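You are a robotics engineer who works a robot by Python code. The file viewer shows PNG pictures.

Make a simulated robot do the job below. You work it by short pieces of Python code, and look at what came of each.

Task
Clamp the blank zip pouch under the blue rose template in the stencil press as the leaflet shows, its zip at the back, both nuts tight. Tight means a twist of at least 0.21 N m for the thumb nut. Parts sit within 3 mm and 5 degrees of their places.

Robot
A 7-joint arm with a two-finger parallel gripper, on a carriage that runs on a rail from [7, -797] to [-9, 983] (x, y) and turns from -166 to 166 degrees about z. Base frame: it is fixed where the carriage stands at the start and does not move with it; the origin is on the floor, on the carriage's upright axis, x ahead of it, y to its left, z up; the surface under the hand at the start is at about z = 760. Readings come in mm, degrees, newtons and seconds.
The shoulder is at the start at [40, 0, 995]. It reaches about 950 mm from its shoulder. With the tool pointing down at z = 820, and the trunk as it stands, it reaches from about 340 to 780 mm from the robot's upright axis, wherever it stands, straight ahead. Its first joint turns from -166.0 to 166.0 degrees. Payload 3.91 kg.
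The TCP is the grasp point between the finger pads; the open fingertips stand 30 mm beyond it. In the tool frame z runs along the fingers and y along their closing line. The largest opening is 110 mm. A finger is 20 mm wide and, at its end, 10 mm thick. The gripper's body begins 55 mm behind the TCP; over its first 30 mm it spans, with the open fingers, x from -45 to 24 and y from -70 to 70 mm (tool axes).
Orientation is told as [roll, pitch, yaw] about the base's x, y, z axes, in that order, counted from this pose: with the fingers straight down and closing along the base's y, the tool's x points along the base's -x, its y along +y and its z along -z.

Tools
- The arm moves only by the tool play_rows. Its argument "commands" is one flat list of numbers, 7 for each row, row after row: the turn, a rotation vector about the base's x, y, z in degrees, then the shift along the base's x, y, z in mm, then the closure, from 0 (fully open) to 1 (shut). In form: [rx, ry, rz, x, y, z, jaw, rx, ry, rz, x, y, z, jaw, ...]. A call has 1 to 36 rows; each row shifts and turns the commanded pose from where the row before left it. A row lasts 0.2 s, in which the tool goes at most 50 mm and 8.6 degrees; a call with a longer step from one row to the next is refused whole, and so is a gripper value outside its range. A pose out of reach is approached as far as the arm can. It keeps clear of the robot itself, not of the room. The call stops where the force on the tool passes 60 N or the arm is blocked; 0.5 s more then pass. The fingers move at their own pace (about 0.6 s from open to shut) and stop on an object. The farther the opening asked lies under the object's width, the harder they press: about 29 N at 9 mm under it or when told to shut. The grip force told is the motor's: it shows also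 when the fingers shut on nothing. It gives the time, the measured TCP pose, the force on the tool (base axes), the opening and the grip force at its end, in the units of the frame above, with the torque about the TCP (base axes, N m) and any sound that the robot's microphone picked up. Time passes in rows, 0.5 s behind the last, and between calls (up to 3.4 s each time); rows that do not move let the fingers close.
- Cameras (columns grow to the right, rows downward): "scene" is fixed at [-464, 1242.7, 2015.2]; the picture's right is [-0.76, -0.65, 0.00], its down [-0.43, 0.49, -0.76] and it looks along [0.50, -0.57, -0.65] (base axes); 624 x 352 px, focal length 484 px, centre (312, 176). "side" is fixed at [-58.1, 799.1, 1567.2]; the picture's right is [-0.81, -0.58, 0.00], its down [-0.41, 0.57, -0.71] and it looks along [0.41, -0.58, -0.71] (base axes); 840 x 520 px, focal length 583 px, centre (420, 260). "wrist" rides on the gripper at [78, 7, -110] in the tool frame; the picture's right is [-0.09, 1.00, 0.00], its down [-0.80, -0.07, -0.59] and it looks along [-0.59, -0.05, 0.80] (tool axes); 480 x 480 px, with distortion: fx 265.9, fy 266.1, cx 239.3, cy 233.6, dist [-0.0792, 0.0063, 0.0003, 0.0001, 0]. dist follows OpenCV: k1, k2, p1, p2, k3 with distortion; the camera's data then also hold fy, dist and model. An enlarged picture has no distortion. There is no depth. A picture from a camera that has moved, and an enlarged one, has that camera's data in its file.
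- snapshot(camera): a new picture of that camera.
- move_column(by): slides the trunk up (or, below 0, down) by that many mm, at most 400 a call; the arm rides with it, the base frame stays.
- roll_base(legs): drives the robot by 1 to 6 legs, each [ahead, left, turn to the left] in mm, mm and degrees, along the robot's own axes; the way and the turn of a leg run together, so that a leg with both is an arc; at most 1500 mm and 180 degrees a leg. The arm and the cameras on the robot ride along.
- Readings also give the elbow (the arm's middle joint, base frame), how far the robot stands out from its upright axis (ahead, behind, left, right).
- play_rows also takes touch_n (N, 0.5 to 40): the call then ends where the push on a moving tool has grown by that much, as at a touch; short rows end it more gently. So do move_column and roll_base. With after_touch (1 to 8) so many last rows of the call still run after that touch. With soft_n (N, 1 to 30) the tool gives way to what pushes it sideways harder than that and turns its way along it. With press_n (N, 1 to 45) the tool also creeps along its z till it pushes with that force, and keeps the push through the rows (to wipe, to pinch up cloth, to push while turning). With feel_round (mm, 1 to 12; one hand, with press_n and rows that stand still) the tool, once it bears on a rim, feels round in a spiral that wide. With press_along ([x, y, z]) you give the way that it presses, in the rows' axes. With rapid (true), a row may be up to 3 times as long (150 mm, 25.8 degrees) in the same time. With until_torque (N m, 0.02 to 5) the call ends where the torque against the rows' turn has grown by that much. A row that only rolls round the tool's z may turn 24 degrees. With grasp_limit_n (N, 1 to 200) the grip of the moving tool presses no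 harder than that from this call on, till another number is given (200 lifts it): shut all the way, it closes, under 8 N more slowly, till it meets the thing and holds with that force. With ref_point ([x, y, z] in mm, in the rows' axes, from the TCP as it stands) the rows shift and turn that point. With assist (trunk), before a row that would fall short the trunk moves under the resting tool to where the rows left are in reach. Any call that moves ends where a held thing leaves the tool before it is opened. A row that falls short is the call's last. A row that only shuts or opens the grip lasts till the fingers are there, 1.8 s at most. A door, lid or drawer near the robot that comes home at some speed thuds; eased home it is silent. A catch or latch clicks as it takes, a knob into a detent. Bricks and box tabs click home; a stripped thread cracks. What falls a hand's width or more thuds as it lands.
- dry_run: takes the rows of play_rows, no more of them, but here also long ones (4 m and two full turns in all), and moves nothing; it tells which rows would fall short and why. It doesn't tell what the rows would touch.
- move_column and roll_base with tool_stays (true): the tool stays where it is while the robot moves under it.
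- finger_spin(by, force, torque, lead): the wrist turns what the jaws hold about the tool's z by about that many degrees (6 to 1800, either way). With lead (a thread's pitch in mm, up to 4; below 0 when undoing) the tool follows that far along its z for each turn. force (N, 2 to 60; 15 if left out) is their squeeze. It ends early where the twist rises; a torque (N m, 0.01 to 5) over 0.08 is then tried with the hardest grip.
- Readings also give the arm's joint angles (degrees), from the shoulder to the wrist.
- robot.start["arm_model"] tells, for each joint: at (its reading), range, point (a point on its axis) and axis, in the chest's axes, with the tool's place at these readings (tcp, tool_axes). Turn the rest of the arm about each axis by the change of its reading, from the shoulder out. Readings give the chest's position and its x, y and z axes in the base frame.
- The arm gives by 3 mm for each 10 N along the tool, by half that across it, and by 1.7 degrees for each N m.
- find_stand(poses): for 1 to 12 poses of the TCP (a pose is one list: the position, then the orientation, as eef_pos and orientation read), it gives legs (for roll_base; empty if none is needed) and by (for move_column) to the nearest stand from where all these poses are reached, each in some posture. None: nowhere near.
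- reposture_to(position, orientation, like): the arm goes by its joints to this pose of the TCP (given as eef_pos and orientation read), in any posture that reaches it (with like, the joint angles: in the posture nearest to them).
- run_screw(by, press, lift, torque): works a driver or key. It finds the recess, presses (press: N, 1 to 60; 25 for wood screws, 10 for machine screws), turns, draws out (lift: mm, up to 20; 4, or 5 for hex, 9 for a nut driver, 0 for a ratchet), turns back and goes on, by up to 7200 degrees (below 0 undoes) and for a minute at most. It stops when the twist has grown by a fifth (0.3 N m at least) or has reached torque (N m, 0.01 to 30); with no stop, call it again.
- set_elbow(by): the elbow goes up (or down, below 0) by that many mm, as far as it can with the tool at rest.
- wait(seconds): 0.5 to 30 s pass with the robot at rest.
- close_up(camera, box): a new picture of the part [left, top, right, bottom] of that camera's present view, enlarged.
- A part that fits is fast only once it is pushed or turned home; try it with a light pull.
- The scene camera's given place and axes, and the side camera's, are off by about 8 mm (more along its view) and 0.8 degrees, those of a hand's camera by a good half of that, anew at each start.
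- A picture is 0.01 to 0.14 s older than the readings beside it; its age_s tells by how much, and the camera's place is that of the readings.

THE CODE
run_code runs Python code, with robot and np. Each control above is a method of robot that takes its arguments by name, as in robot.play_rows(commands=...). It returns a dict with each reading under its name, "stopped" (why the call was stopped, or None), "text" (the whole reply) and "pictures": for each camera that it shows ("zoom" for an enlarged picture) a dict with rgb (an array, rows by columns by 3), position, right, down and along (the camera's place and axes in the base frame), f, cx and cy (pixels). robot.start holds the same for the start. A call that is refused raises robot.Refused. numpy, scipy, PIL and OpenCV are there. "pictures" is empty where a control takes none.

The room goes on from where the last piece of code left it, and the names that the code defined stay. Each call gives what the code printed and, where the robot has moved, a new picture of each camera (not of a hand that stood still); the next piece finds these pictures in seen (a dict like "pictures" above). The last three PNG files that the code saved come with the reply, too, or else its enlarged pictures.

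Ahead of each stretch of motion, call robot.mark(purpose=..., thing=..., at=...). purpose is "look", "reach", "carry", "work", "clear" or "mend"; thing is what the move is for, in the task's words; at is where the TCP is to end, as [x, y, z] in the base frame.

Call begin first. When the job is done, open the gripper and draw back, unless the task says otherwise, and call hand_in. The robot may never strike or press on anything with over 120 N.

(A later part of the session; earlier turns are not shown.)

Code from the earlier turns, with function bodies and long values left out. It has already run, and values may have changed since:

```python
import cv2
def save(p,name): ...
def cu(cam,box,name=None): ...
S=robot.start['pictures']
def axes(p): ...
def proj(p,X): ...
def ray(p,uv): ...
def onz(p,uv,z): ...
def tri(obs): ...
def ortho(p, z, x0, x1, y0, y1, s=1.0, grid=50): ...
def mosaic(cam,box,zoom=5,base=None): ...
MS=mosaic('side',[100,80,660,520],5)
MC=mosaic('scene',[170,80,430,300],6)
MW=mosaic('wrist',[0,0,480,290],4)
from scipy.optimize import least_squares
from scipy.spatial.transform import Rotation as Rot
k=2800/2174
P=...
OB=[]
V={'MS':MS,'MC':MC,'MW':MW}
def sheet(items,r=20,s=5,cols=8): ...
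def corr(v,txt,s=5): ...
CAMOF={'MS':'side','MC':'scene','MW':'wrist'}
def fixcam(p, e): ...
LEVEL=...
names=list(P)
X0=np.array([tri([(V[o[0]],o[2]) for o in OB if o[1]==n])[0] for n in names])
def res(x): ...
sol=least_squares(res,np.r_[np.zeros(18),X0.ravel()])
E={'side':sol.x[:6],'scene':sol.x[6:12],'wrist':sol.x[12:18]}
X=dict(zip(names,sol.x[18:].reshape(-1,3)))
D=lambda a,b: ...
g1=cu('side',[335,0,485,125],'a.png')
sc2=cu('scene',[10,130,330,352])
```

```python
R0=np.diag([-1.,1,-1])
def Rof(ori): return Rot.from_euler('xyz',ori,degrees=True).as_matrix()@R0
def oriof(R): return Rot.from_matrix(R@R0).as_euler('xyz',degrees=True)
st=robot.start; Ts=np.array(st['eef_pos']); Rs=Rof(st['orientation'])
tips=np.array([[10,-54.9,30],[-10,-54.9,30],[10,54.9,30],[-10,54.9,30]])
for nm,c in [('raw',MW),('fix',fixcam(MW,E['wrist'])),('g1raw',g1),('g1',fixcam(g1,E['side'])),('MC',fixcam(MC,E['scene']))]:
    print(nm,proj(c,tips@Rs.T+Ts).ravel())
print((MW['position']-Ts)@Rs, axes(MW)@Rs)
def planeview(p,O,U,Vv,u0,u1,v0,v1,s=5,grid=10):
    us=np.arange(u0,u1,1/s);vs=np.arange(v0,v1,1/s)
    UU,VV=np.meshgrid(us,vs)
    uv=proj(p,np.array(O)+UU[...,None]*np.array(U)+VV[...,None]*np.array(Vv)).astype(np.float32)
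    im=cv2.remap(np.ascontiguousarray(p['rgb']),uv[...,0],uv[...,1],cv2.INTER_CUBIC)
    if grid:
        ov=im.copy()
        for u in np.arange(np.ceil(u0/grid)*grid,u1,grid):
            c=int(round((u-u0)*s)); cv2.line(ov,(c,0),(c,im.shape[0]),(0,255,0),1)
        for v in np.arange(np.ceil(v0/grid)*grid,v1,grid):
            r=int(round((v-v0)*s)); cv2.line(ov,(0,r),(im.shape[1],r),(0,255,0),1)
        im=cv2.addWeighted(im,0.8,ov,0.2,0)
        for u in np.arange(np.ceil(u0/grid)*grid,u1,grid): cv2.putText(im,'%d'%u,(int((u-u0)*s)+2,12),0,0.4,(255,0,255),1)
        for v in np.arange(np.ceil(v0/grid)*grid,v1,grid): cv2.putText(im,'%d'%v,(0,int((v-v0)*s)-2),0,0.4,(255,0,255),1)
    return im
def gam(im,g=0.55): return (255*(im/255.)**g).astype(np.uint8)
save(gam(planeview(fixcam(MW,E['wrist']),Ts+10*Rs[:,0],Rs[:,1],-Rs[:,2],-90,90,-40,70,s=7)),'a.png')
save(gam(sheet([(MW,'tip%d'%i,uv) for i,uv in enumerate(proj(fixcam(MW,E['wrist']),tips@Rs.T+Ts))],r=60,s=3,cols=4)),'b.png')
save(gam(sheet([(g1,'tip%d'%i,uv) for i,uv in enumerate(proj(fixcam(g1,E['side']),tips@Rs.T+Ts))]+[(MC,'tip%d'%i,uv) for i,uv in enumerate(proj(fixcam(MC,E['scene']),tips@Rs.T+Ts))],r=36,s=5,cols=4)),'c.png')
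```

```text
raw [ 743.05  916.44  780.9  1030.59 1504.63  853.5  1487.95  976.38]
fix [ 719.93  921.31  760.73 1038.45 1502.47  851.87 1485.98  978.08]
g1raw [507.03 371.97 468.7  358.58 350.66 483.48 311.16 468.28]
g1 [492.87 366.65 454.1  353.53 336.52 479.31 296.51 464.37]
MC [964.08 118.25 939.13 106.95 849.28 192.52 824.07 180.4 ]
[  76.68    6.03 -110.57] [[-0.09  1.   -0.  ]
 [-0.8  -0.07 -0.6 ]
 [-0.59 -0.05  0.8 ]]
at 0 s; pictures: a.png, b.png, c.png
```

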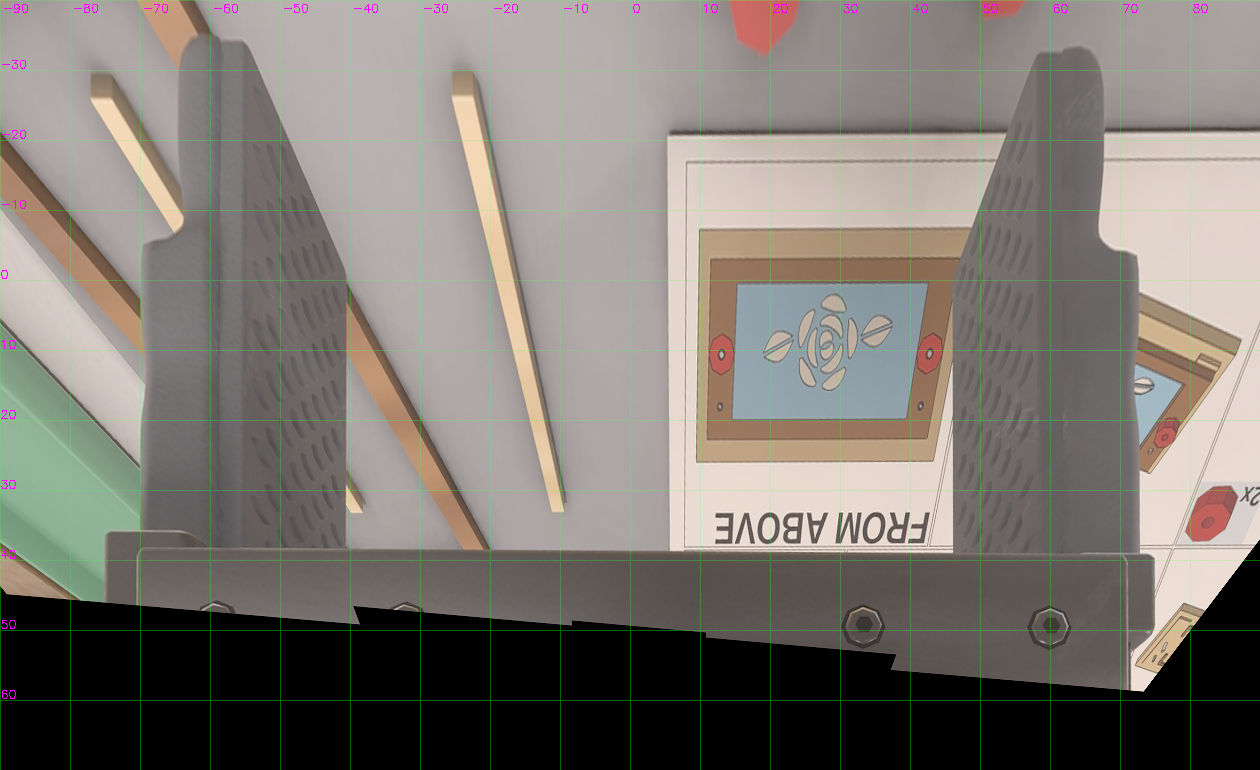

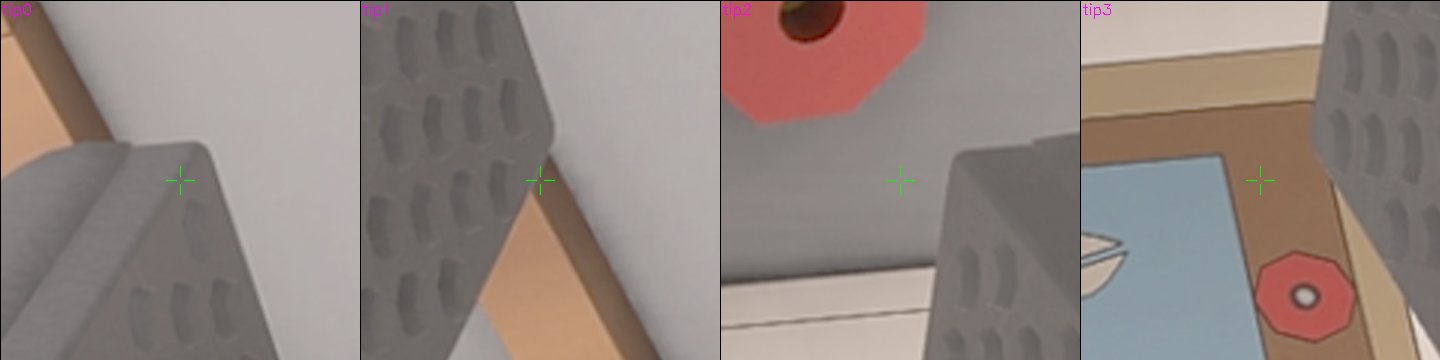

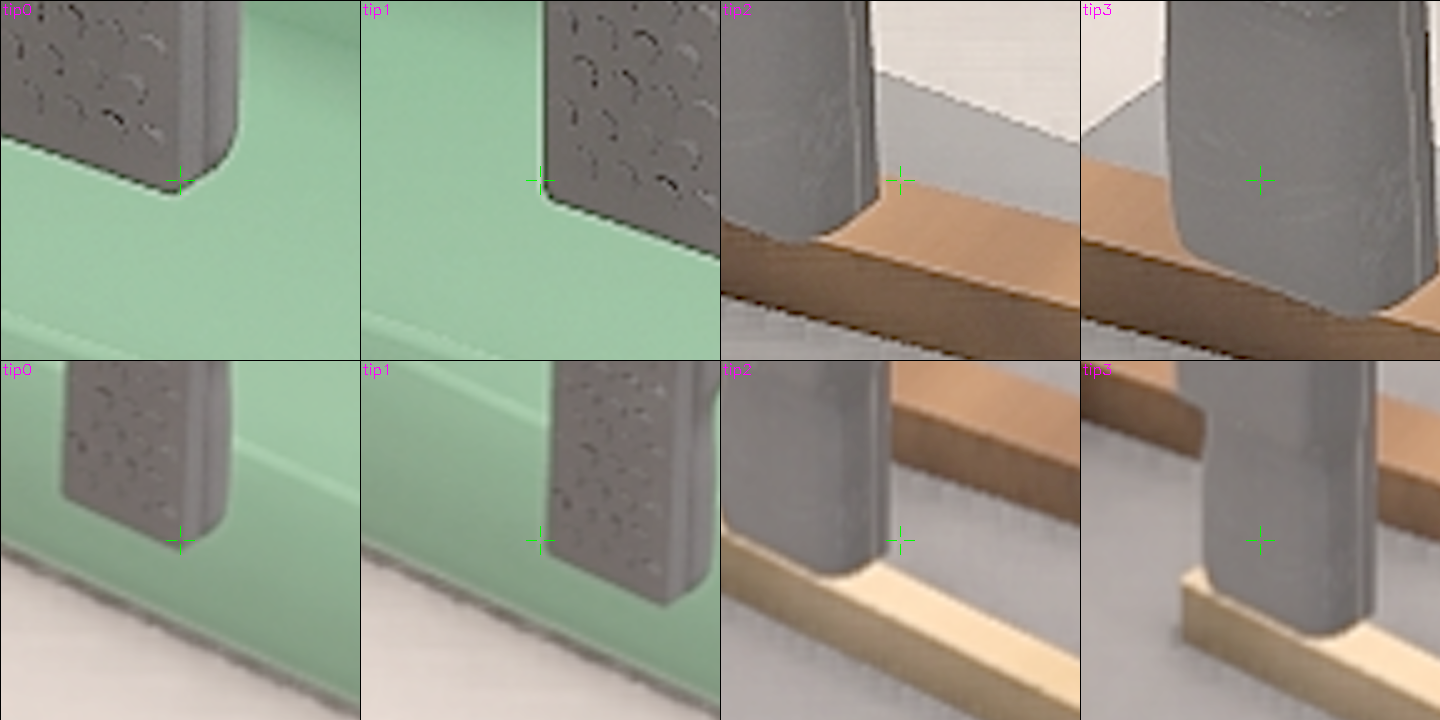

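```python
from scipy.spatial.transform import Slerp, RotationSpline
from scipy.interpolate import CubicSpline, PchipInterpolator
AM=robot.start['arm_model']
def fk(q):
    T=np.eye(4);pts=[]
    for i in range(7):
        a=np.array(AM['axis'][i]);a=a/np.linalg.norm(a);p=np.array(AM['point'][i])
        pts.append(T[:3,:3]@p+T[:3,3])
        Ri=Rot.from_rotvec(a*np.radians(q[i]-AM['at'][i])).as_matrix()
        Ti=np.eye(4);Ti[:3,:3]=Ri;Ti[:3,3]=p-Ri@p
        T=T@Ti
    return T[:3,:3]@np.array(AM['tcp'])+T[:3,3],T[:3,:3]@np.array(AM['tool_axes']).T,np.array(pts)
def Rz(a): return Rot.from_euler('z',a,degrees=True).as_matrix()
def Ry(a): return Rot.from_euler('y',a,degrees=True).as_matrix()
def Rx(a): return Rot.from_euler('x',a,degrees=True).as_matrix()
RH=np.array([[0,1,0],[0,0,1],[1,0,0]],float).T  # tool x=+Y, y=+Z, z=+X
def Rside(yaw,tilt): return Rz(yaw)@Ry(tilt)@RH
def jaw(g): return float(np.clip(1-g/110,0,1))
def rows_from(poses,p0,R0_):
    out=[]
    for p,R,j in poses:
        out.append(list(np.degrees(Rot.from_matrix(R@R0_.T).as_rotvec()))+list(np.array(p)-p0)+[j]);p0=np.array(p,float);R0_=R
    return np.array(out)
def path(wps,p0,Ra,j0,v=40,w=7,nmin=2):
    # smooth path through waypoints (p,R,jaw), eased at both ends
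    Ps=[np.array(p0,float)]+[np.array(a[0],float) for a in wps];Rs_=[Ra]+[a[1] for a in wps];Js=[j0]+[a[2] for a in wps]
    d=[max(np.linalg.norm(Ps[i+1]-Ps[i])/v,np.degrees(Rot.from_matrix(Rs_[i+1]@Rs_[i].T).magnitude())/w,0.05) for i in range(len(wps))]
    s=np.r_[0,np.cumsum(d)]
    fp=PchipInterpolator(s,np.array(Ps));fr=Slerp(s,Rot.from_matrix(np.array(Rs_)))
    n=max(nmin,int(np.ceil(s[-1])))
    while True:
        vel=np.minimum(1,np.minimum(np.arange(n)+1,n-np.arange(n))/3.);t=np.minimum(np.cumsum(vel)/vel.sum()*s[-1],s[-1])
        poses=[(fp(x),fr(x).as_matrix(),float(np.interp(x,s,Js))) for x in t]
        r=rows_from(poses,Ps[0],Ra)
        if np.linalg.norm(r[:,:3],axis=1).max()<=min(8.4,w*1.15) and np.linalg.norm(r[:,3:6],axis=1).max()<=min(49,v*1.2): return poses
        n+=1
LOG=[]
CMD={'p':np.array(st['eef_pos']),'R':Rof(st['orientation']),'j':0.0}
def show(r):
    print({k:r.get(k) for k in ['stopped','clock','eef_pos','orientation','ft_force','moment','finger_gap','finger_force','joint angles','elbow','chest position']})
    extra=[l for l in r['text'].split('\n') if l.split(':')[0] not in ('clock','eef_pos','orientation','ft_force','moment','finger_gap','finger_force','joint angles','elbow','chest position','chest axes','stands out','trunk travel left (down, up)','robot x, y, heading')]
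    if extra: print(extra)
def sync(r): CMD['p']=np.array(r['eef_pos'],float);CMD['R']=Rof(r['orientation'])
def play(poses,**kw):
    global last
    rows=rows_from(poses,CMD['p'],CMD['R'])
    r=robot.play_rows(commands=[float(round(x,4)) for x in rows.ravel()],**kw)
    CMD['p'],CMD['R'],CMD['j']=np.array(poses[-1][0],float),poses[-1][1],poses[-1][2]
    LOG.append((dict(CMD),r));last=r;show(r)
    print('cmd',CMD['p'],'err',np.array(r['eef_pos'])-CMD['p'],np.degrees(Rot.from_matrix(Rof(r['orientation'])@CMD['R'].T).as_rotvec()))
    if r['stopped']: sync(r)
    return r
def plan(wps,**kw): return path(wps,CMD['p'],CMD['R'],CMD['j'],**kw)
def dry(poses):
    rows=rows_from(poses,CMD['p'],CMD['R'])
    r=robot.dry_run(commands=[float(round(x,4)) for x in rows.ravel()]);print(len(rows),r['text']);return r
def tcp_for(pt,R,loc): return np.array(pt,float)-R@np.array(loc,float)
lo=np.array(AM['range'])[:,0];hi=np.array(AM['range'])[:,1]
def ik(p,R,q0,chest):
    def f(q):
        a,b,_=fk(q)
        return np.r_[a+chest-p,np.degrees(Rot.from_matrix(b@R.T).as_rotvec())*5,(q-q0)*0.02]
    s=least_squares(f,np.clip(q0,lo+.1,hi-.1),bounds=(lo,hi));return s.x,np.linalg.norm(s.fun[:6])
Rp=Rside(0,11);pp=tcp_for([300,-189,783],Rp,[0,-10,30])
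Rq=Rside(-90,14);pq=tcp_for([383,205,835],Rq,[0,0,30])
for y0 in (150,200):
    ch=np.array([0,y0,995.]);q,e=ik(Ts,Rs,np.array([20,9,0,99,0,72,-20.]),ch)
    for seg in (path([(pp,Rp,0)],Ts,Rs,0),path([(pp+[30,20,120],Rside(-5,8),0),(pq+[0,0,70],Rq,0),(pq,Rq,0)],pp,Rp,0)):
        for i,(p,R,j) in enumerate(seg):
            q,e=ik(p,R,q,ch)
            if i%5==0 or i==len(seg)-1: print(y0,i,q.round(0),round(e,1),(fk(q)[2][[3,5]]+ch).round(0).ravel())
print(robot.find_stand(poses=[list(map(float,np.r_[pp,oriof(Rp)])),list(map(float,np.r_[pq,oriof(Rq)]))])['text'])
```

```text
150 0 [ 14.   8.   3. 101.   1.  70. -10.] 0.0 [ 130.  129. 1365.  476.   63. 1281.]
150 5 [ 30.   4.  -6. 126.  39.  46. -38.] 0.0 [  93.  114. 1371.  332.  -66. 1168.]
150 10 [ 53.  22. -13. 138.  85.  60. -84.] 0.0 [ 141.    3. 1333.  183. -154. 1009.]
150 15 [ 74.  51. -10. 132.  98.  86. -93.] 0.0 [ 123. -157. 1207.   77. -188.  849.]
150 16 [ 75.  53. -10. 131.  99.  87. -92.] 0.0 [ 118. -165. 1196.   71. -189.  838.]
150 0 [ 75.  50. -10. 133. 100.  87. -91.] 0.0 [ 118. -156. 1210.   74. -187.  852.]
150 5 [ 84.  31.  13. 147. 120.  75. -91.] 28.5 [  71.  -78. 1300.  126. -115.  944.]
150 10 [  76.  103.   71.  147.  164.  115. -172.] 132.5 [ 165. -198.  899.  302.  137.  888.]
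150 15 [  71.  118.   72.  147.  156.  115. -172.] 297.1 [ 181. -150.  806.  294.  187.  875.]
150 19 [  73.  118.   66.  143.  160.  115. -168.] 313.8 [ 171. -153.  803.  302.  183.  842.]
200 0 [ 18.  10.   1.  99.   2.  70. -16.] 0.0 [ 139.  168. 1362.  476.   63. 1281.]
200 5 [ 36.   8.  -7. 121.  38.  50. -43.] 0.0 [ 112.  142. 1366.  332.  -66. 1168.]
200 10 [ 59.  26. -10. 130.  80.  61. -80.] 0.0 [ 136.   25. 1320.  183. -154. 1009.]
200 15 [ 78.  51.  -7. 124.  95.  83. -86.] 0.0 [ 102. -115. 1203.   77. -188.  849.]
200 16 [ 79.  53.  -7. 123.  96.  84. -85.] 0.0 [  97. -122. 1193.   71. -189.  838.]
200 0 [ 79.  51.  -6. 124.  97.  84. -84.] 0.0 [  97. -113. 1206.   74. -187.  852.]
200 5 [ 72.  30.  -2. 145. 122.  79. -85.] 0.0 [ 107.  -13. 1305.  121.  -82.  950.]
200 10 [  81.  101.   70.  147.  164.  115. -172.] 111.2 [ 136. -160.  910.  300.  162.  888.]
200 15 [  77.  118.   71.  147.  155.  115. -172.] 270.1 [ 151. -113.  806.  294.  213.  871.]
200 19 [  82.  118.   63.  147.  154.  115. -172.] 284.4 [ 118. -120.  801.  278.  203.  841.]
legs: [[-0.6, 68.5, 0.0]]
by: 0.0
at 0 s; pictures: scene, wrist, side
```

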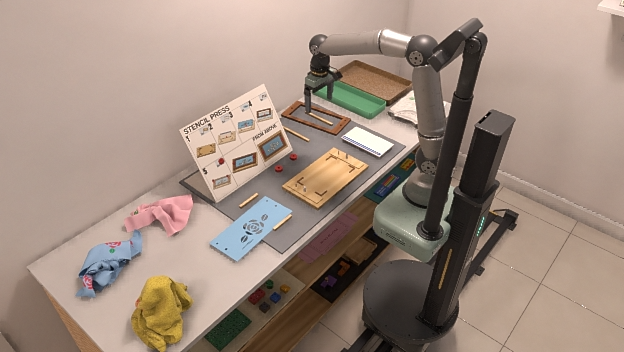

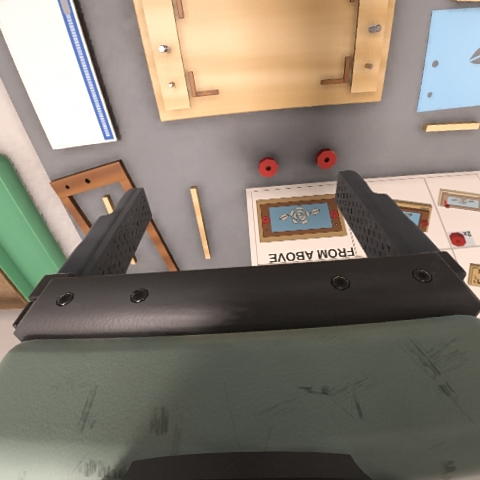

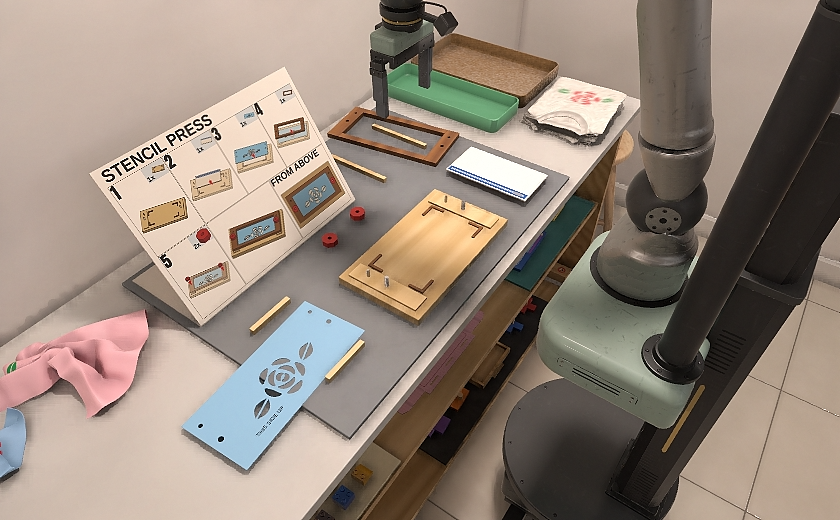

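```python
for y0 in (170,250):
    ch=np.array([0,y0,995.]);q,e=ik(pp,Rp,np.array([79,53,0,123,-84,-84,95.]),ch)
    for seg in (path([(pp+[30,0,80],Rside(0,6),0),(np.array([400,-80,920]),Rside(-30,8),0),(pq+[0,0,60],Rq,0),(pq,Rq,0),(tcp_for([383,215,792],Rside(-90,60),[0,-20,30]),Rside(-90,60),0)],pp,Rp,0),):
        for i,(p,R,j) in enumerate(seg):
            q[2]*=0.7
            q,e=ik(p,R,q,ch)
            if i%3==0 or i==len(seg)-1: print(y0,i,q.round(0),round(e,1),(fk(q)[2][[3,5]]+ch).round(0).ravel())
# chest outline
cs=fixcam(S['side'],E['side']);cc=fixcam(MC,E['scene']);cm=fixcam(MS,E['side'])
print(tri([(cm,np.array([1794,1094])*k),(cc,[1270,899])]),tri([(cm,np.array([2067,1235])*k),(cc,[1445,1001])]))
```

```text
170 0 [ 82.  50.  -3. 129. -84. -82.  91.] 0.0 [  85. -143. 1209.   74. -189.  850.]
170 3 [ 79.  39.   2. 135. -73. -81.  95.] 0.0 [  92.  -93. 1267.  116. -165.  913.]
170 6 [ 68.  33.  21. 147. -25. -77.  81.] 26.3 [ 143.  -46. 1293.  226.  -36.  941.]
170 9 [  60.   60.   64.  147.   32. -115.   50.] 56.5 [ 239. -107. 1168.  318.  165.  942.]
170 12 [  18.   46.   54.  142.   88. -114.   84.] 0.0 [ 324.  108. 1243.  306.  329.  956.]
170 15 [  -5.   45.   40.  123.  116. -109.   86.] 0.0 [ 325.  218. 1244.  369.  430.  953.]
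170 18 [-15.  48.  26. 120. 121. -95.  87.] 0.0 [ 330.  262. 1225.  383.  427.  907.]
170 21 [-13.  37.  22. 126. 124. -72.  79.] 0.0 [ 285.  242. 1279.  383.  384.  961.]
170 24 [-10.  27.  16. 131. 130. -51.  67.] 0.0 [ 241.  215. 1316.  383.  324. 1001.]
170 25 [-10.  26.  14. 132. 132. -48.  65.] 0.0 [ 235.  214. 1320.  383.  315. 1006.]
250 0 [ 82.  53.  -4. 115. -86. -82. 103.] 0.0 [  81.  -74. 1193.   74. -189.  850.]
250 3 [ 80.  43.   1. 121. -77. -79. 106.] 0.0 [  88.  -32. 1248.  116. -165.  913.]
250 6 [ 65.  32.   8. 141. -32. -74.  90.] 0.0 [ 144.   42. 1298.  212.  -13.  946.]
250 9 [ 71.  46.  52. 147.  21. -92.  58.] 41.7 [ 163.  -13. 1243.  298.  144.  946.]
250 12 [  36.   48.   57.  147.   74. -115.   79.] 2.6 [ 296.  102. 1236.  309.  330.  956.]
250 15 [  11.   45.   46.  131.  107. -109.   87.] 0.0 [ 326.  222. 1247.  369.  430.  953.]
250 18 [ -0.  47.  30. 127. 110. -94.  89.] 0.0 [ 340.  270. 1231.  383.  427.  907.]
250 21 [  1.  35.  25. 132. 114. -69.  79.] 0.0 [ 285.  262. 1288.  383.  384.  961.]
250 24 [  4.  25.  18. 135. 121. -47.  65.] 0.0 [ 236.  247. 1323.  383.  324. 1001.]
250 25 [  4.  24.  16. 136. 123. -44.  62.] 0.0 [ 230.  248. 1326.  383.  315. 1006.]
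(array([ 73.83, 224.83, 796.05]), array([0.1, 0.1])) (array([-41.05, 221.68, 792.17]), array([0.5, 0.5]))
at 0 s; pictures: none, as the robot has not moved
```

```python
ch=np.array([-2,180,995.])
Ra=Rside(0,20);pa=np.array([265,-189,870.])
qa,e=ik(pa,Ra,np.array([80,45,0,125,-84,-80,95.]),ch);print(qa,e)
q0=np.array(AM['at'])
for t in np.linspace(0,1,9):
    a,b,pts=fk(q0+(qa-q0)*t);print((a+ch).round(0),b[:,2],(pts[5]+ch).round(0))
robot.mark(purpose='reach',thing='blank zip pouch',at=[297,-189,790])
r=robot.roll_base(legs=[[-1.6,180,0]]);show(r);sync(r);LOG.append((None,r))
w=robot.snapshot(camera='wrist')['pictures']['wrist']
def rel(r,w):
    T=np.array(r['eef_pos']);R=Rof(r['orientation'])
    a,b,_=fk(r['joint angles'])
    print('cam in tool',(w['position']-T)@R,'fk-eef',a+np.array(r['chest position'])-T,np.degrees(Rot.from_matrix(b@R.T).as_rotvec()))
rel(st,S['wrist']);rel(r,w);print(r['robot x, y, heading'],r['chest axes'])
```

```text
[ 79.84  35.71  -5.36 131.25 -88.42 -72.27 104.1 ] 0.0022515541668849796
[ 484.  252. 1083.] [-0.  0. -1.] [ 484.  252. 1288.]
[ 535.  125. 1039.] [ 0.18 -0.17 -0.97] [ 498.  161. 1237.]
[ 551.    1. 1004.] [ 0.31 -0.33 -0.89] [ 487.   68. 1187.]
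[ 537. -106.  973.] [ 0.42 -0.42 -0.81] [ 452.  -19. 1138.]
[ 502. -184.  941.] [ 0.52 -0.44 -0.73] [ 396.  -94. 1092.]
[ 451. -229.  909.] [ 0.62 -0.38 -0.68] [ 323. -151. 1049.]
[ 391. -241.  880.] [ 0.73 -0.27 -0.63] [ 241. -186. 1008.]
[ 328. -225.  865.] [ 0.84 -0.13 -0.52] [ 155. -199.  972.]
[ 265. -189.  870.] [ 0.94 -0.   -0.34] [  72. -189.  940.]
{'stopped': None, 'clock': 1.7, 'eef_pos': [483.3, 253.9, 1082.0], 'orientation': [0.0, 0.1, 0.2], 'ft_force': [0.5, 0.1, -0.5], 'moment': [0.04, 0.01, 0.01], 'finger_gap': 109.8, 'finger_force': 0.1, 'joint angles': [-14.7, 9.2, -6.3, 99.0, 1.1, 71.8, 8.2], 'elbow': [133.0, 199.5, 1363.5], 'chest position': [-2.1, 180.8, 995.0]}
cam in tool [  76.68    6.03 -110.57] fk-eef [ 0.4  -2.65  0.43] [ 0.05 -0.15 -0.16]
cam in tool [  77.07    8.17 -111.97] fk-eef [ 0.7  -1.35  0.93] [ 0.05 -0.15 -0.26]
[-3.0, 179.9, 0.1] [[1.0, 0.0016, 0.0], [-0.0016, 1.0, -0.0001], [0.0, 0.0001, 1.0]]
at 2 s; pictures: scene, wrist, side
```

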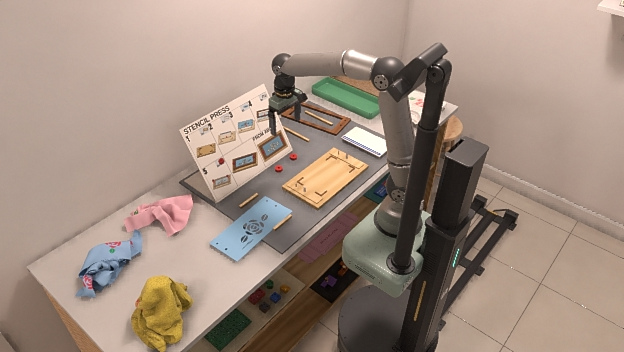

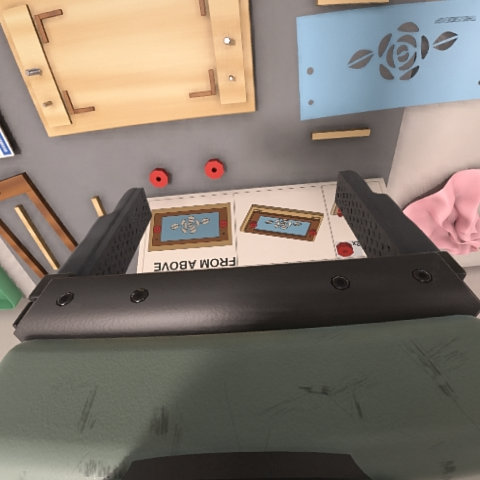

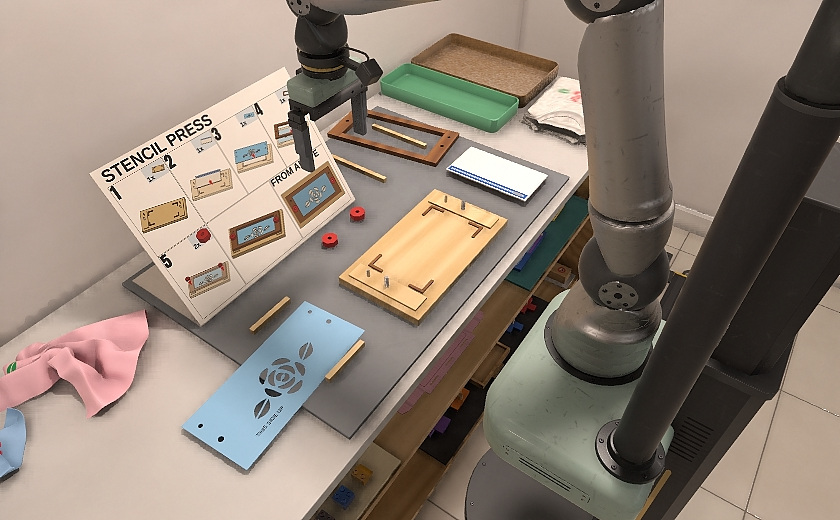

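```python
print(w['position'],axes(w).round(4).tolist(),axes(S['wrist']).round(4).tolist())
V['W1']=mosaic('wrist',[0,0,480,230],4);CAMOF['W1']='wrist'
V['G1']=g1;CAMOF['G1']='side'
V['G2']=cu('side',[255,60,405,175]);CAMOF['G2']='side'
V['G2c']=cu('scene',[240,75,340,140]);CAMOF['G2c']='scene'
def C(v): return fixcam(V[v],E[CAMOF[v]])
def addobs(v,ns):
    new=[[v,n,proj(C(v),X[n])] for n in ns]
    OB[:]=[o for o in OB if not(o[0]==v and o[1] in ns)]+new
    return new
new=addobs('W1','studR pinR studL pinL nutR nutL t_sR t_bR t_BR t_FR p_BL b_BR b_BL f_NL lR_Bi lL_Bi lL_Bo'.split())
save(sheet(new,r=25,s=4),'a.png')
save(cv2.resize(V['W1']['rgb'],None,fx=0.7,fy=0.7,interpolation=cv2.INTER_AREA),'b.png')
save(gam(V['G2']['rgb']),'c.png')
```

```text
[ 406.4  261.8 1194.1] [[0.0866, 0.9962, 0.0017], [0.8018, -0.0707, 0.5933], [0.5912, -0.05, -0.8049]] [[0.0876, 0.9962, 0.0001], [0.801, -0.0705, 0.5945], [0.5922, -0.052, -0.8041]]
at 2 s; pictures: a.png, b.png, c.png
```

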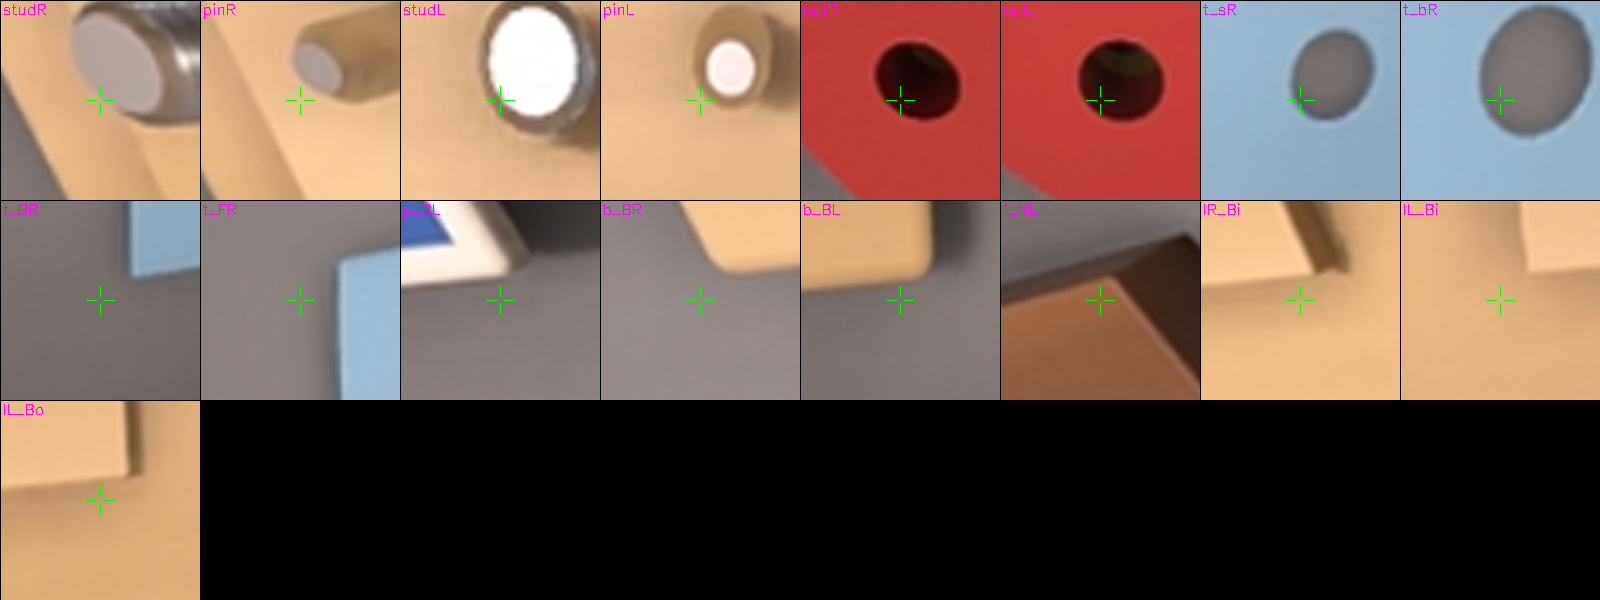

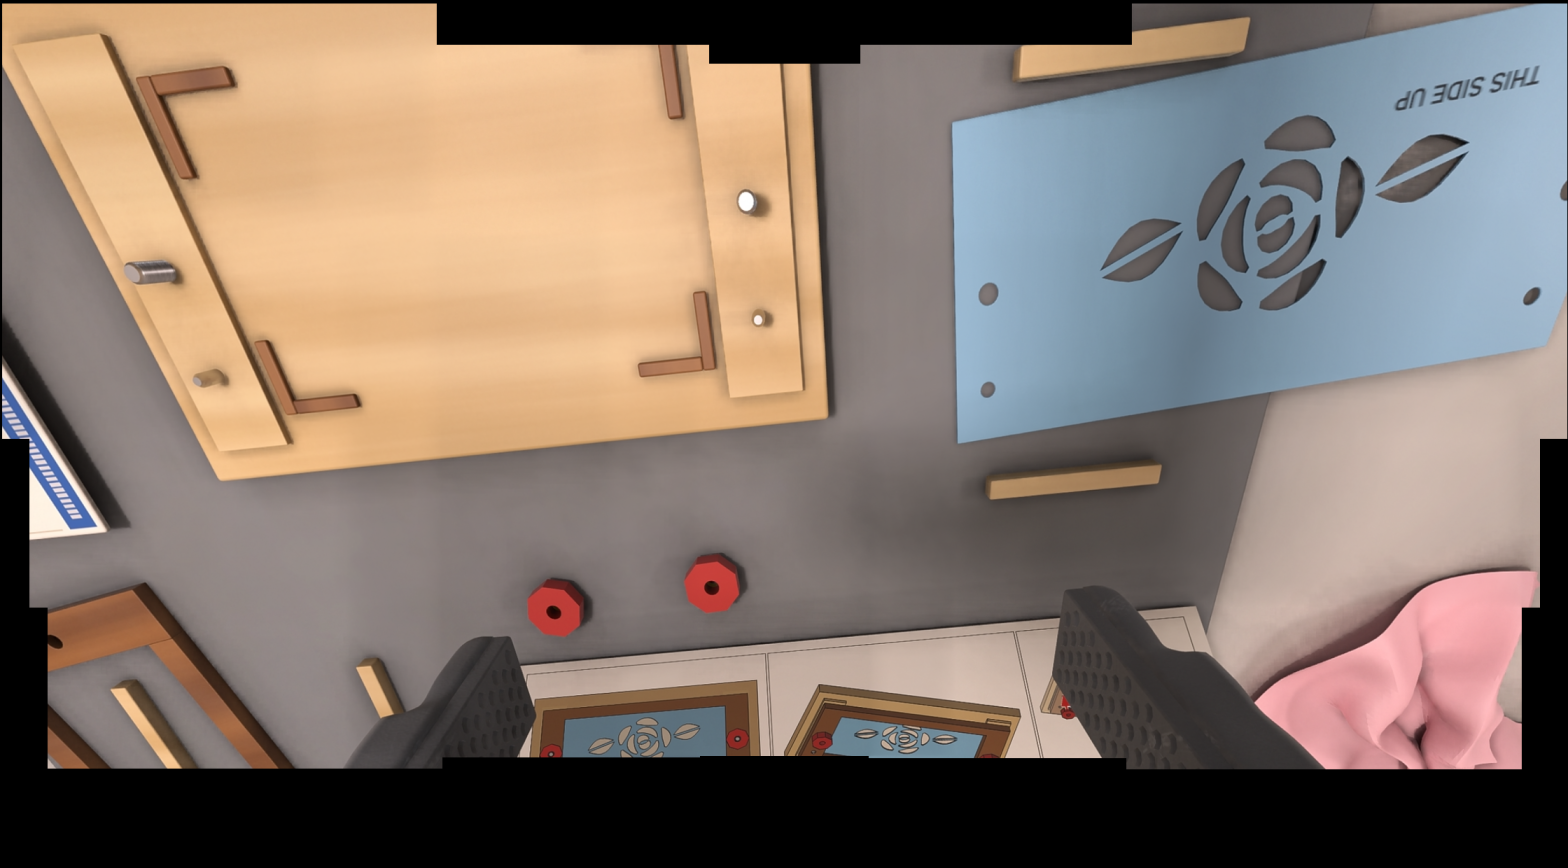

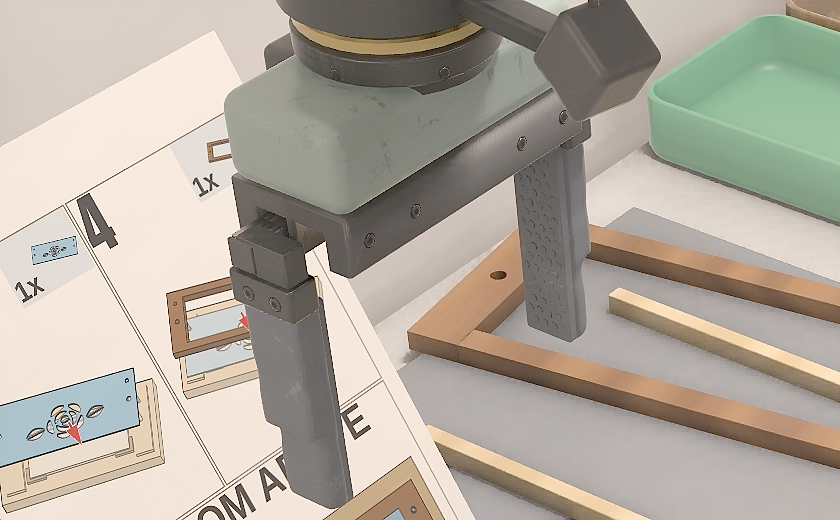

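```python
corr('W1','studR(17,-35) pinR(17,-32) studL(33,-39) pinL(30,-32) nutR(18,-19) nutL(21,-20) t_sR(32,-25) t_bR(36,-29) t_BR(32,-23) t_FR(39,-38) p_BL(18,-27) b_BR(22,-25) b_BL(33,-22) f_NL(12,-24) lR_Bi(16,-25) lL_Bi(29,-27) lL_Bo(30,-24)',s=4)
STATE={}
def addstate(s,r,w,sig=1.0):
    STATE[s]={'T0':np.array(r['eef_pos'],float),'R0':Rof(r['orientation']),'cp':np.array(w['position'],float),'cR':axes(w),'gap':r['finger_gap'],'d':np.zeros(6),'q':r['joint angles'],'chest':r['chest position']}
addstate(0,st,S['wrist']);addstate(1,r,w)
SOF={'MS':0,'MC':0,'MW':0,'G1':0,'W1':1,'G2':1,'G2c':1}
V['W1a']=cu('wrist',[40,240,160,360]);V['W1b']=cu('wrist',[320,220,440,340])
for v in('W1a','W1b'): CAMOF[v]='wrist';SOF[v]=1
def ob(v,n,uv):
    OB[:]=[o for o in OB if not(o[0]==v and o[1]==n)]+[[v,n,np.array(uv,float)]];return OB[-1]
new=[]
for v,pts in {'MW':[(728.3,908.3),(766.7,1022.1),(1520.5,842.2),(1502.7,965.8)],'G1':[(492.3,369.9),(454.9,357.7),(332.7,483.1)],'MC':[(964.1,120.2),(940.1,110),(847.3,194.9)],'G2':[(570,341),(528,326),(352,497)]}.items():
    for i,uv in enumerate(pts): new.append(ob(v,'tip%d'%i,uv))
new=new[-3:]
for v,pts in {'G1':[(509,170),(478,189),(402,238),(368,259)],'G2':[(563,117),(522,143),(416,212),(370,241)]}.items():
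    for i,uv in enumerate(pts): new.append(ob(v,'scr%d'%i,uv))
for i,uv in enumerate([(65,299),(139,295),(340,282),(422,275)]):
    v='W1a' if i<2 else 'W1b'
    new.append(ob(v,'scr%d'%i,proj(V[v],w['position']+100*ray(w,uv))))
save(gam(sheet(new[:11],r=20,s=5)),'a.png')
save(gam(sheet(new[11:],r=50,s=4,cols=4),0.4),'b.png')
```

```text
at 2 s; pictures: a.png, b.png
```

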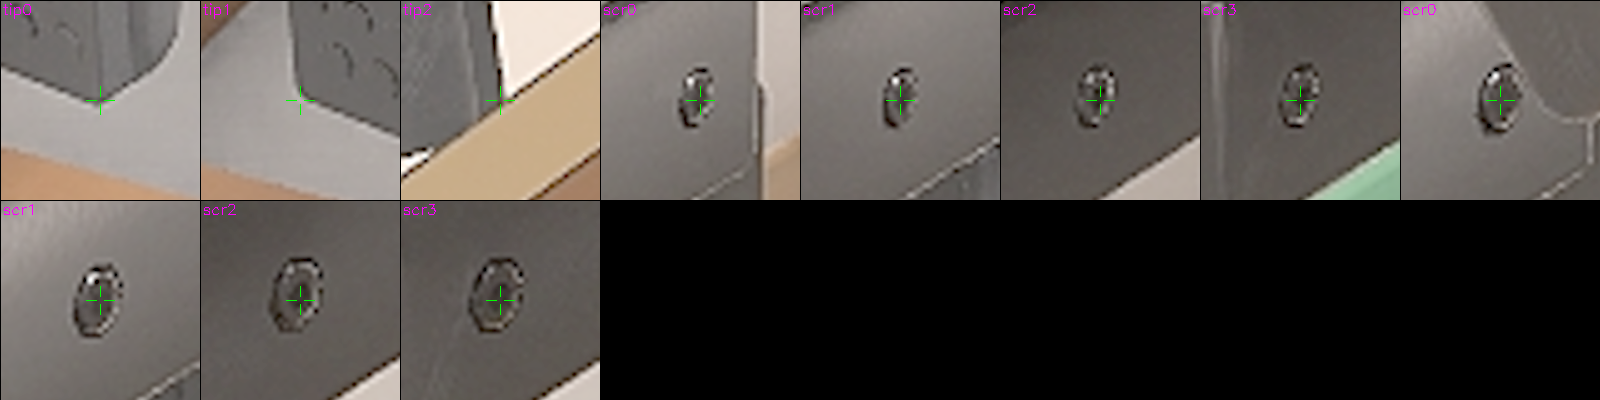

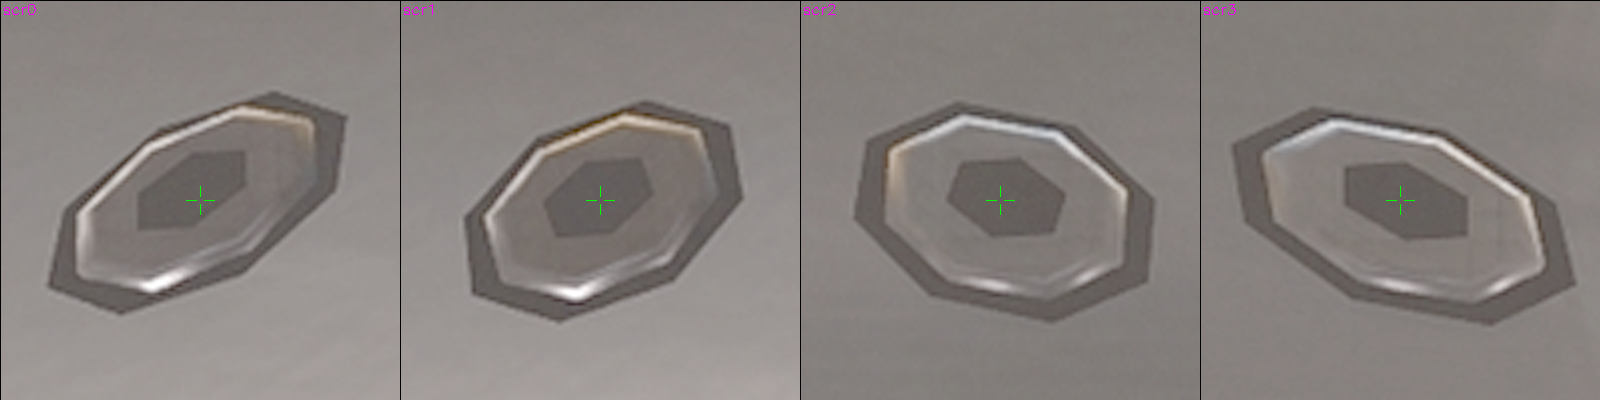

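```python
corr('G2','tip0(0,7) tip1(-1,-4) tip2(5,2) scr0(0,-2) scr1(-2,0) scr2(-2,-5) scr3(-2,-6)')
corr('G1','scr0(-3,-2) scr1(1,-2) scr2(-3,-5) scr3(0,-4)')
corr('W1a','scr0(-8,-10) scr1(0,-2)',s=4);corr('W1b','scr2(6,-2) scr3(6,1)',s=4)
def rv(d): return Rot.from_rotvec(np.radians(d)).as_matrix()
def vr(R): return np.degrees(Rot.from_matrix(R).as_rotvec())
MR0=axes(S['wrist'])@Rs; MP0=np.array([78.,7,-110])
G={'mount':np.zeros(6),'nom':np.zeros(6),'pad':np.array([10,29.5,0.]),'scr':np.array([23.,-64,52,30])}
def pose(s,d=None):
    z=STATE[s];d=z['d'] if d is None else d
    return z['T0']+d[3:],rv(d[:3])@z['R0']
def wcam(p,T,R,m=None):
    m=G['mount'] if m is None else m
    q=dict(p);q['position']=T+R@(MP0+m[3:]);q['right'],q['down'],q['along']=rv(m[:3])@MR0@R.T;return q
def toolpt(n,gap,g=None):
    g=G if g is None else g;i=int(n[3])
    if n[:3]=='tip': return np.array([g['pad'][0]*(1,-1)[i%2],(gap/2+g['pad'][2])*(-1,1)[i//2],g['pad'][1]])
    a=g['scr'];return np.array([a[0],[-a[2],-a[3],a[3],a[2]][i],a[1]])
def C(v): return wcam(V[v],*pose(SOF[v])) if CAMOF[v]=='wrist' else fixcam(V[v],E[CAMOF[v]])
SIG={}
EXTRA=[]
def BA(verbose=True):
    global names
    names=[n for n in X if any(o[1]==n for o in OB)];ss=[s for s in STATE if any(SOF.get(o[0])==s for o in OB)]
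    byv={v:[o for o in OB if o[0]==v] for v in V};byv={v:o for v,o in byv.items() if o}
    Vs={v:{k:a for k,a in V[v].items() if k!='rgb'} for v in byv}
    def un(x):
        e={'side':x[:6],'scene':x[6:12]};g={'mount':x[12:18],'nom':x[18:24],'pad':x[24:27],'scr':x[27:31]}
        d=dict(zip(ss,x[31:31+6*len(ss)].reshape(-1,6)));XX=dict(zip(names,x[31+6*len(ss):].reshape(-1,3)));return e,g,d,XX
    def f(x,rep=False):
        e,g,d,XX=un(x);r=[];PS={s:pose(s,d[s]) for s in ss}
        for v,o_ in byv.items():
            s=SOF[v];T,R=PS[s]
            c=wcam(Vs[v],T,R,g['mount']) if CAMOF[v]=='wrist' else fixcam(Vs[v],e[CAMOF[v]])
            pts=np.array([XX[o[1]] if o[1] in XX else T+R@toolpt(o[1],STATE[s]['gap'],g) for o in o_])
            dist=np.linalg.norm(pts-c['position'],axis=1)
            mm=np.array([0.5 if o[1][:2] in('p_','b_','m_') else (0.15 if o[1][:3] in('tip','scr') else 0.08) for o in o_])
            sg=np.hypot(0.5,mm*c['f']/dist)*SIG.get(v,1)
            rr=(proj(c,pts)-np.array([o[2] for o in o_]))/sg[:,None];r+=list(rr.ravel())
            if rep:
                for o,a in zip(o_,rr):
                    if np.abs(a).max()>2.5: print('  out',v,o[1],a)
        for s in ss:
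            T,R=PS[s];z=STATE[s];r+=list(d[s]/[.1,.1,.1,.8,.8,.8])
            c=wcam({},T,R,g['nom']);a=np.r_[vr(np.array([c['right'],c['down'],c['along']]).T@z['cR']),c['position']-z['cp']];r+=list(a/[.1,.1,.1,.8,.8,.8])
            if rep: print('state',s,T,d[s],a)
        r+=list(e['side']/[.5,.5,.5,5,5,8])+list(e['scene']/[.5,.5,.5,5,5,8])+list((g['mount']-g['nom'])/[.3,.3,.3,3,3,3])+list(g['nom']/[.3,.3,.3,.3,.3,.3])
        r+=list((g['pad']-[10,29.5,0])/[.5,.4,.2])
        for gr in LEVEL:
            z=np.array([XX[n][2] for n in gr if n in XX]); r+=list((z-z.mean())/0.1)
        r.append((np.linalg.norm(XX['studL']-XX['studR'])-260)/0.3)
        for fn in EXTRA: r+=list(fn(XX,PS))
        return np.array(r)
    x0=np.r_[E['side'],E['scene'],G['mount'],G['nom'],G['pad'],G['scr'],np.ravel([STATE[s]['d'] for s in ss]),np.ravel([X[n] for n in names])]
    so=least_squares(f,x0,loss='soft_l1',f_scale=2.0,x_scale='jac',max_nfev=30)
    e,g,d,XX=un(so.x);E.update(e);G.update(g);X.update(XX)
    for s in ss: STATE[s]['d']=d[s]
    if verbose: f(so.x,True);print('cost',so.cost,len(so.fun),e,g)
BA()
for n in names: print(n,X[n])
print('stud',D('studR','studL'),D('pinR','pinL'),D('studR','pinR'),'t',D('t_bR','t_bL'),D('t_sR','t_sL'),D('t_sR','t_bR'),D('t_BR','t_FR'),D('t_BL','t_FL'),D('t_BR','t_BL'),'f',D('f_bN','f_bF'),D('f_NL','f_NR'),D('f_NL','f_FL'),'p',D('p_BL','p_BR'),D('p_FL','p_FR'),D('p_BL','p_FL'),'b',D('b_BL','b_BR'),D('b_BL','b_FL'))
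```

```text
state 0 [ 485.98   73.4  1083.01] [ 0.03  0.03 -0.03  0.48 -0.3   0.21] [ 0.08  0.05 -0.01 -0.63  0.62 -0.18]
state 1 [ 483.84  254.4  1082.84] [ 0.01  0.03 -0.05  0.54  0.5   0.84] [-0.04 -0.02  0.02 -0.17 -0.63 -0.94]
cost 41.298971181955984 373 {'side': array([0.22, 0.11, 0.3 , 2.71, 1.59, 7.61]), 'scene': array([ -0.41,   0.24,  -0.39,  12.65,  -3.  , -10.89])} {'mount': array([-0.31, -0.46, -0.1 , -5.03, -2.71,  1.19]), 'nom': array([-0.02, -0.05, -0.  , -0.15, -0.02, -0.13]), 'pad': array([ 9.66, 29.49,  0.74]), 'scr': array([ 23.59, -64.36,  45.85,  25.15])}
studR [405.81 -12.35 815.05]
pinR [447.77 -11.9  808.64]
studL [403.23 247.44 815.06]
pinL [445.19 247.79 808.6 ]
nutR [583.31 113.33 786.81]
nutL [576.34 207.16 786.8 ]
t_sR [489.05 360.91 770.94]
t_bR [447.21 357.85 770.92]
t_BR [513.85 346.82 770.98]
t_FR [382.81 337.4  770.94]
f_bN [ 578.07 -192.96  781.71]
f_sN [ 585.05 -234.23  781.71]
p_BL [ 516.53 -116.31  785.68]
p_BR [ 517.61 -226.    785.69]
b_BR [495.73 -40.96 787.12]
b_BL [492.38 277.73 787.12]
t_sL [470.09 619.87 770.94]
t_bL [428.23 616.84 770.94]
t_BL [492.3  637.5  770.93]
t_FL [361.47 628.12 770.94]
f_bF [ 834.56 -149.82  781.71]
f_sF [ 841.48 -191.07  781.71]
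p_FL [ 316.9  -117.4   785.69]
p_FR [ 318.51 -227.77  785.69]
b_FL [313.18 276.43 787.12]
b_FR [316.43 -42.08 787.12]
m_FL [277.08 504.39 766.28]
m_FR [ 285.48 -275.83  766.29]
f_NL [ 550.72 -126.7   781.71]
f_NR [ 574.25 -263.99  781.71]
f_FL [837.91 -78.19 781.71]
f_FR [ 861.05 -215.83  781.71]
lR_Bi [480.38   6.28 792.21]
lL_Bi [478.04 230.32 792.27]
lL_Bo [477.66 266.02 792.21]
lL_Fo [328.45 264.21 792.24]
lL_Fi [328.45 229.37 792.23]
lR_Fi [331.15   4.96 792.23]
lR_Fo [331.22 -29.93 792.23]
stud 259.8 259.7 42.5 t 259.7 259.7 41.9 131.4 131.2 291.5 f 260.1 139.3 291.3 p 109.7 110.4 199.6 b 318.7 179.2
at 2 s; pictures: none, as the robot has not moved
```

```python
Ra=Rside(0.5,20);pa=np.array([262,-192.6,870.])
robot.mark(purpose='reach',thing='blank zip pouch',at=[302,-193,795])
r=robot.reposture_to(position=pa.tolist(),orientation=oriof(Ra).tolist(),like=qa.tolist());show(r);LOG.append((None,r))
CMD.update(p=pa,R=Ra)
def snap(cam='wrist'): return robot.snapshot(camera=cam)['pictures'][cam]
w=snap();rel(r,w);addstate(2,r,w)
```

```text
{'stopped': None, 'clock': 5.7, 'eef_pos': [260.8, -192.1, 869.7], 'orientation': [70.3, 0.0, -89.6], 'ft_force': [-0.3, 0.5, 0.5], 'moment': [-0.04, -0.02, 0.02], 'finger_gap': 109.8, 'finger_force': 0.1, 'joint angles': [79.5, 36.3, -6.7, 130.2, -89.3, -73.6, 104.5], 'elbow': [82.1, -68.9, 1278.1], 'chest position': [-2.2, 181.3, 995.3]}
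cam in tool [  78.2     9.   -110.14] fk-eef [-0.56 -0.66  0.4 ] [-0.07  0.01 -0.04]
at 6 s; pictures: scene, wrist, side
```

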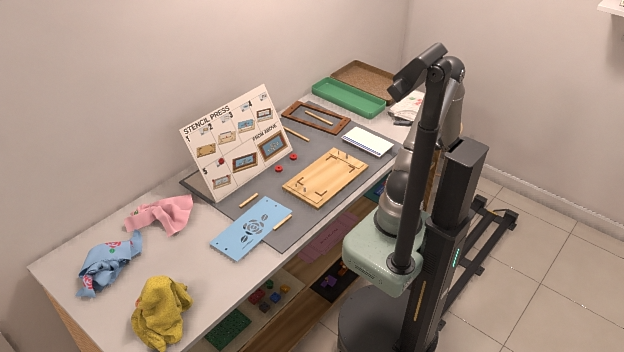

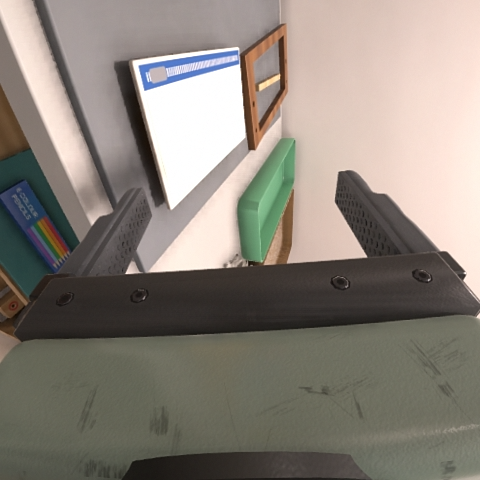

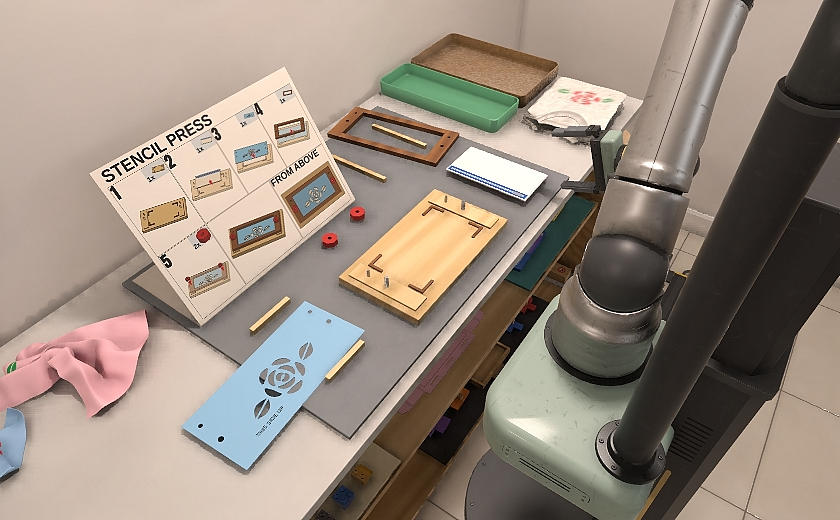

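```python
def addview(v,p,cam,s): V[v]=p;CAMOF[v]=cam;SOF[v]=s
addview('W2',mosaic('wrist',[90,10,310,230],4),'wrist',2)
addview('G3',cu('side',[515,115,655,202]),'side',2)
zc=onz(C('MS'),np.array([[1651,462],[1661,451],[1350,345],[1362,334]])*k,785.7)
for n,p in zip(['z_FL','z_FR','z_BL','z_BR'],zc): X[n]=p
LEVEL[5]+=['z_FL','z_FR','z_BL','z_BR']
zn=['z_FL','z_FR','z_BL','z_BR']
new=addobs('MS',zn)+addobs('MC',zn)+addobs('MW',zn[2:])+addobs('W1',zn[2:])+addobs('W2',zn+['p_FL','p_FR','p_BL','f_NR','f_FL','f_FR','f_bN','f_sN'])
def addtool(v,ns):
    T,R=pose(SOF[v]);return [ob(v,n,proj(C(v),T+R@toolpt(n,STATE[SOF[v]]['gap']))) for n in ns]
new+=addtool('G3',['tip0','tip1','tip2'])
save(sheet(new,r=25,s=4),'a.png');save(np.rot90(V['W2']['rgb']).copy(),'b.png');save(gam(V['G3']['rgb']),'c.png')
```

```text
at 6 s; pictures: a.png, b.png, c.png
```

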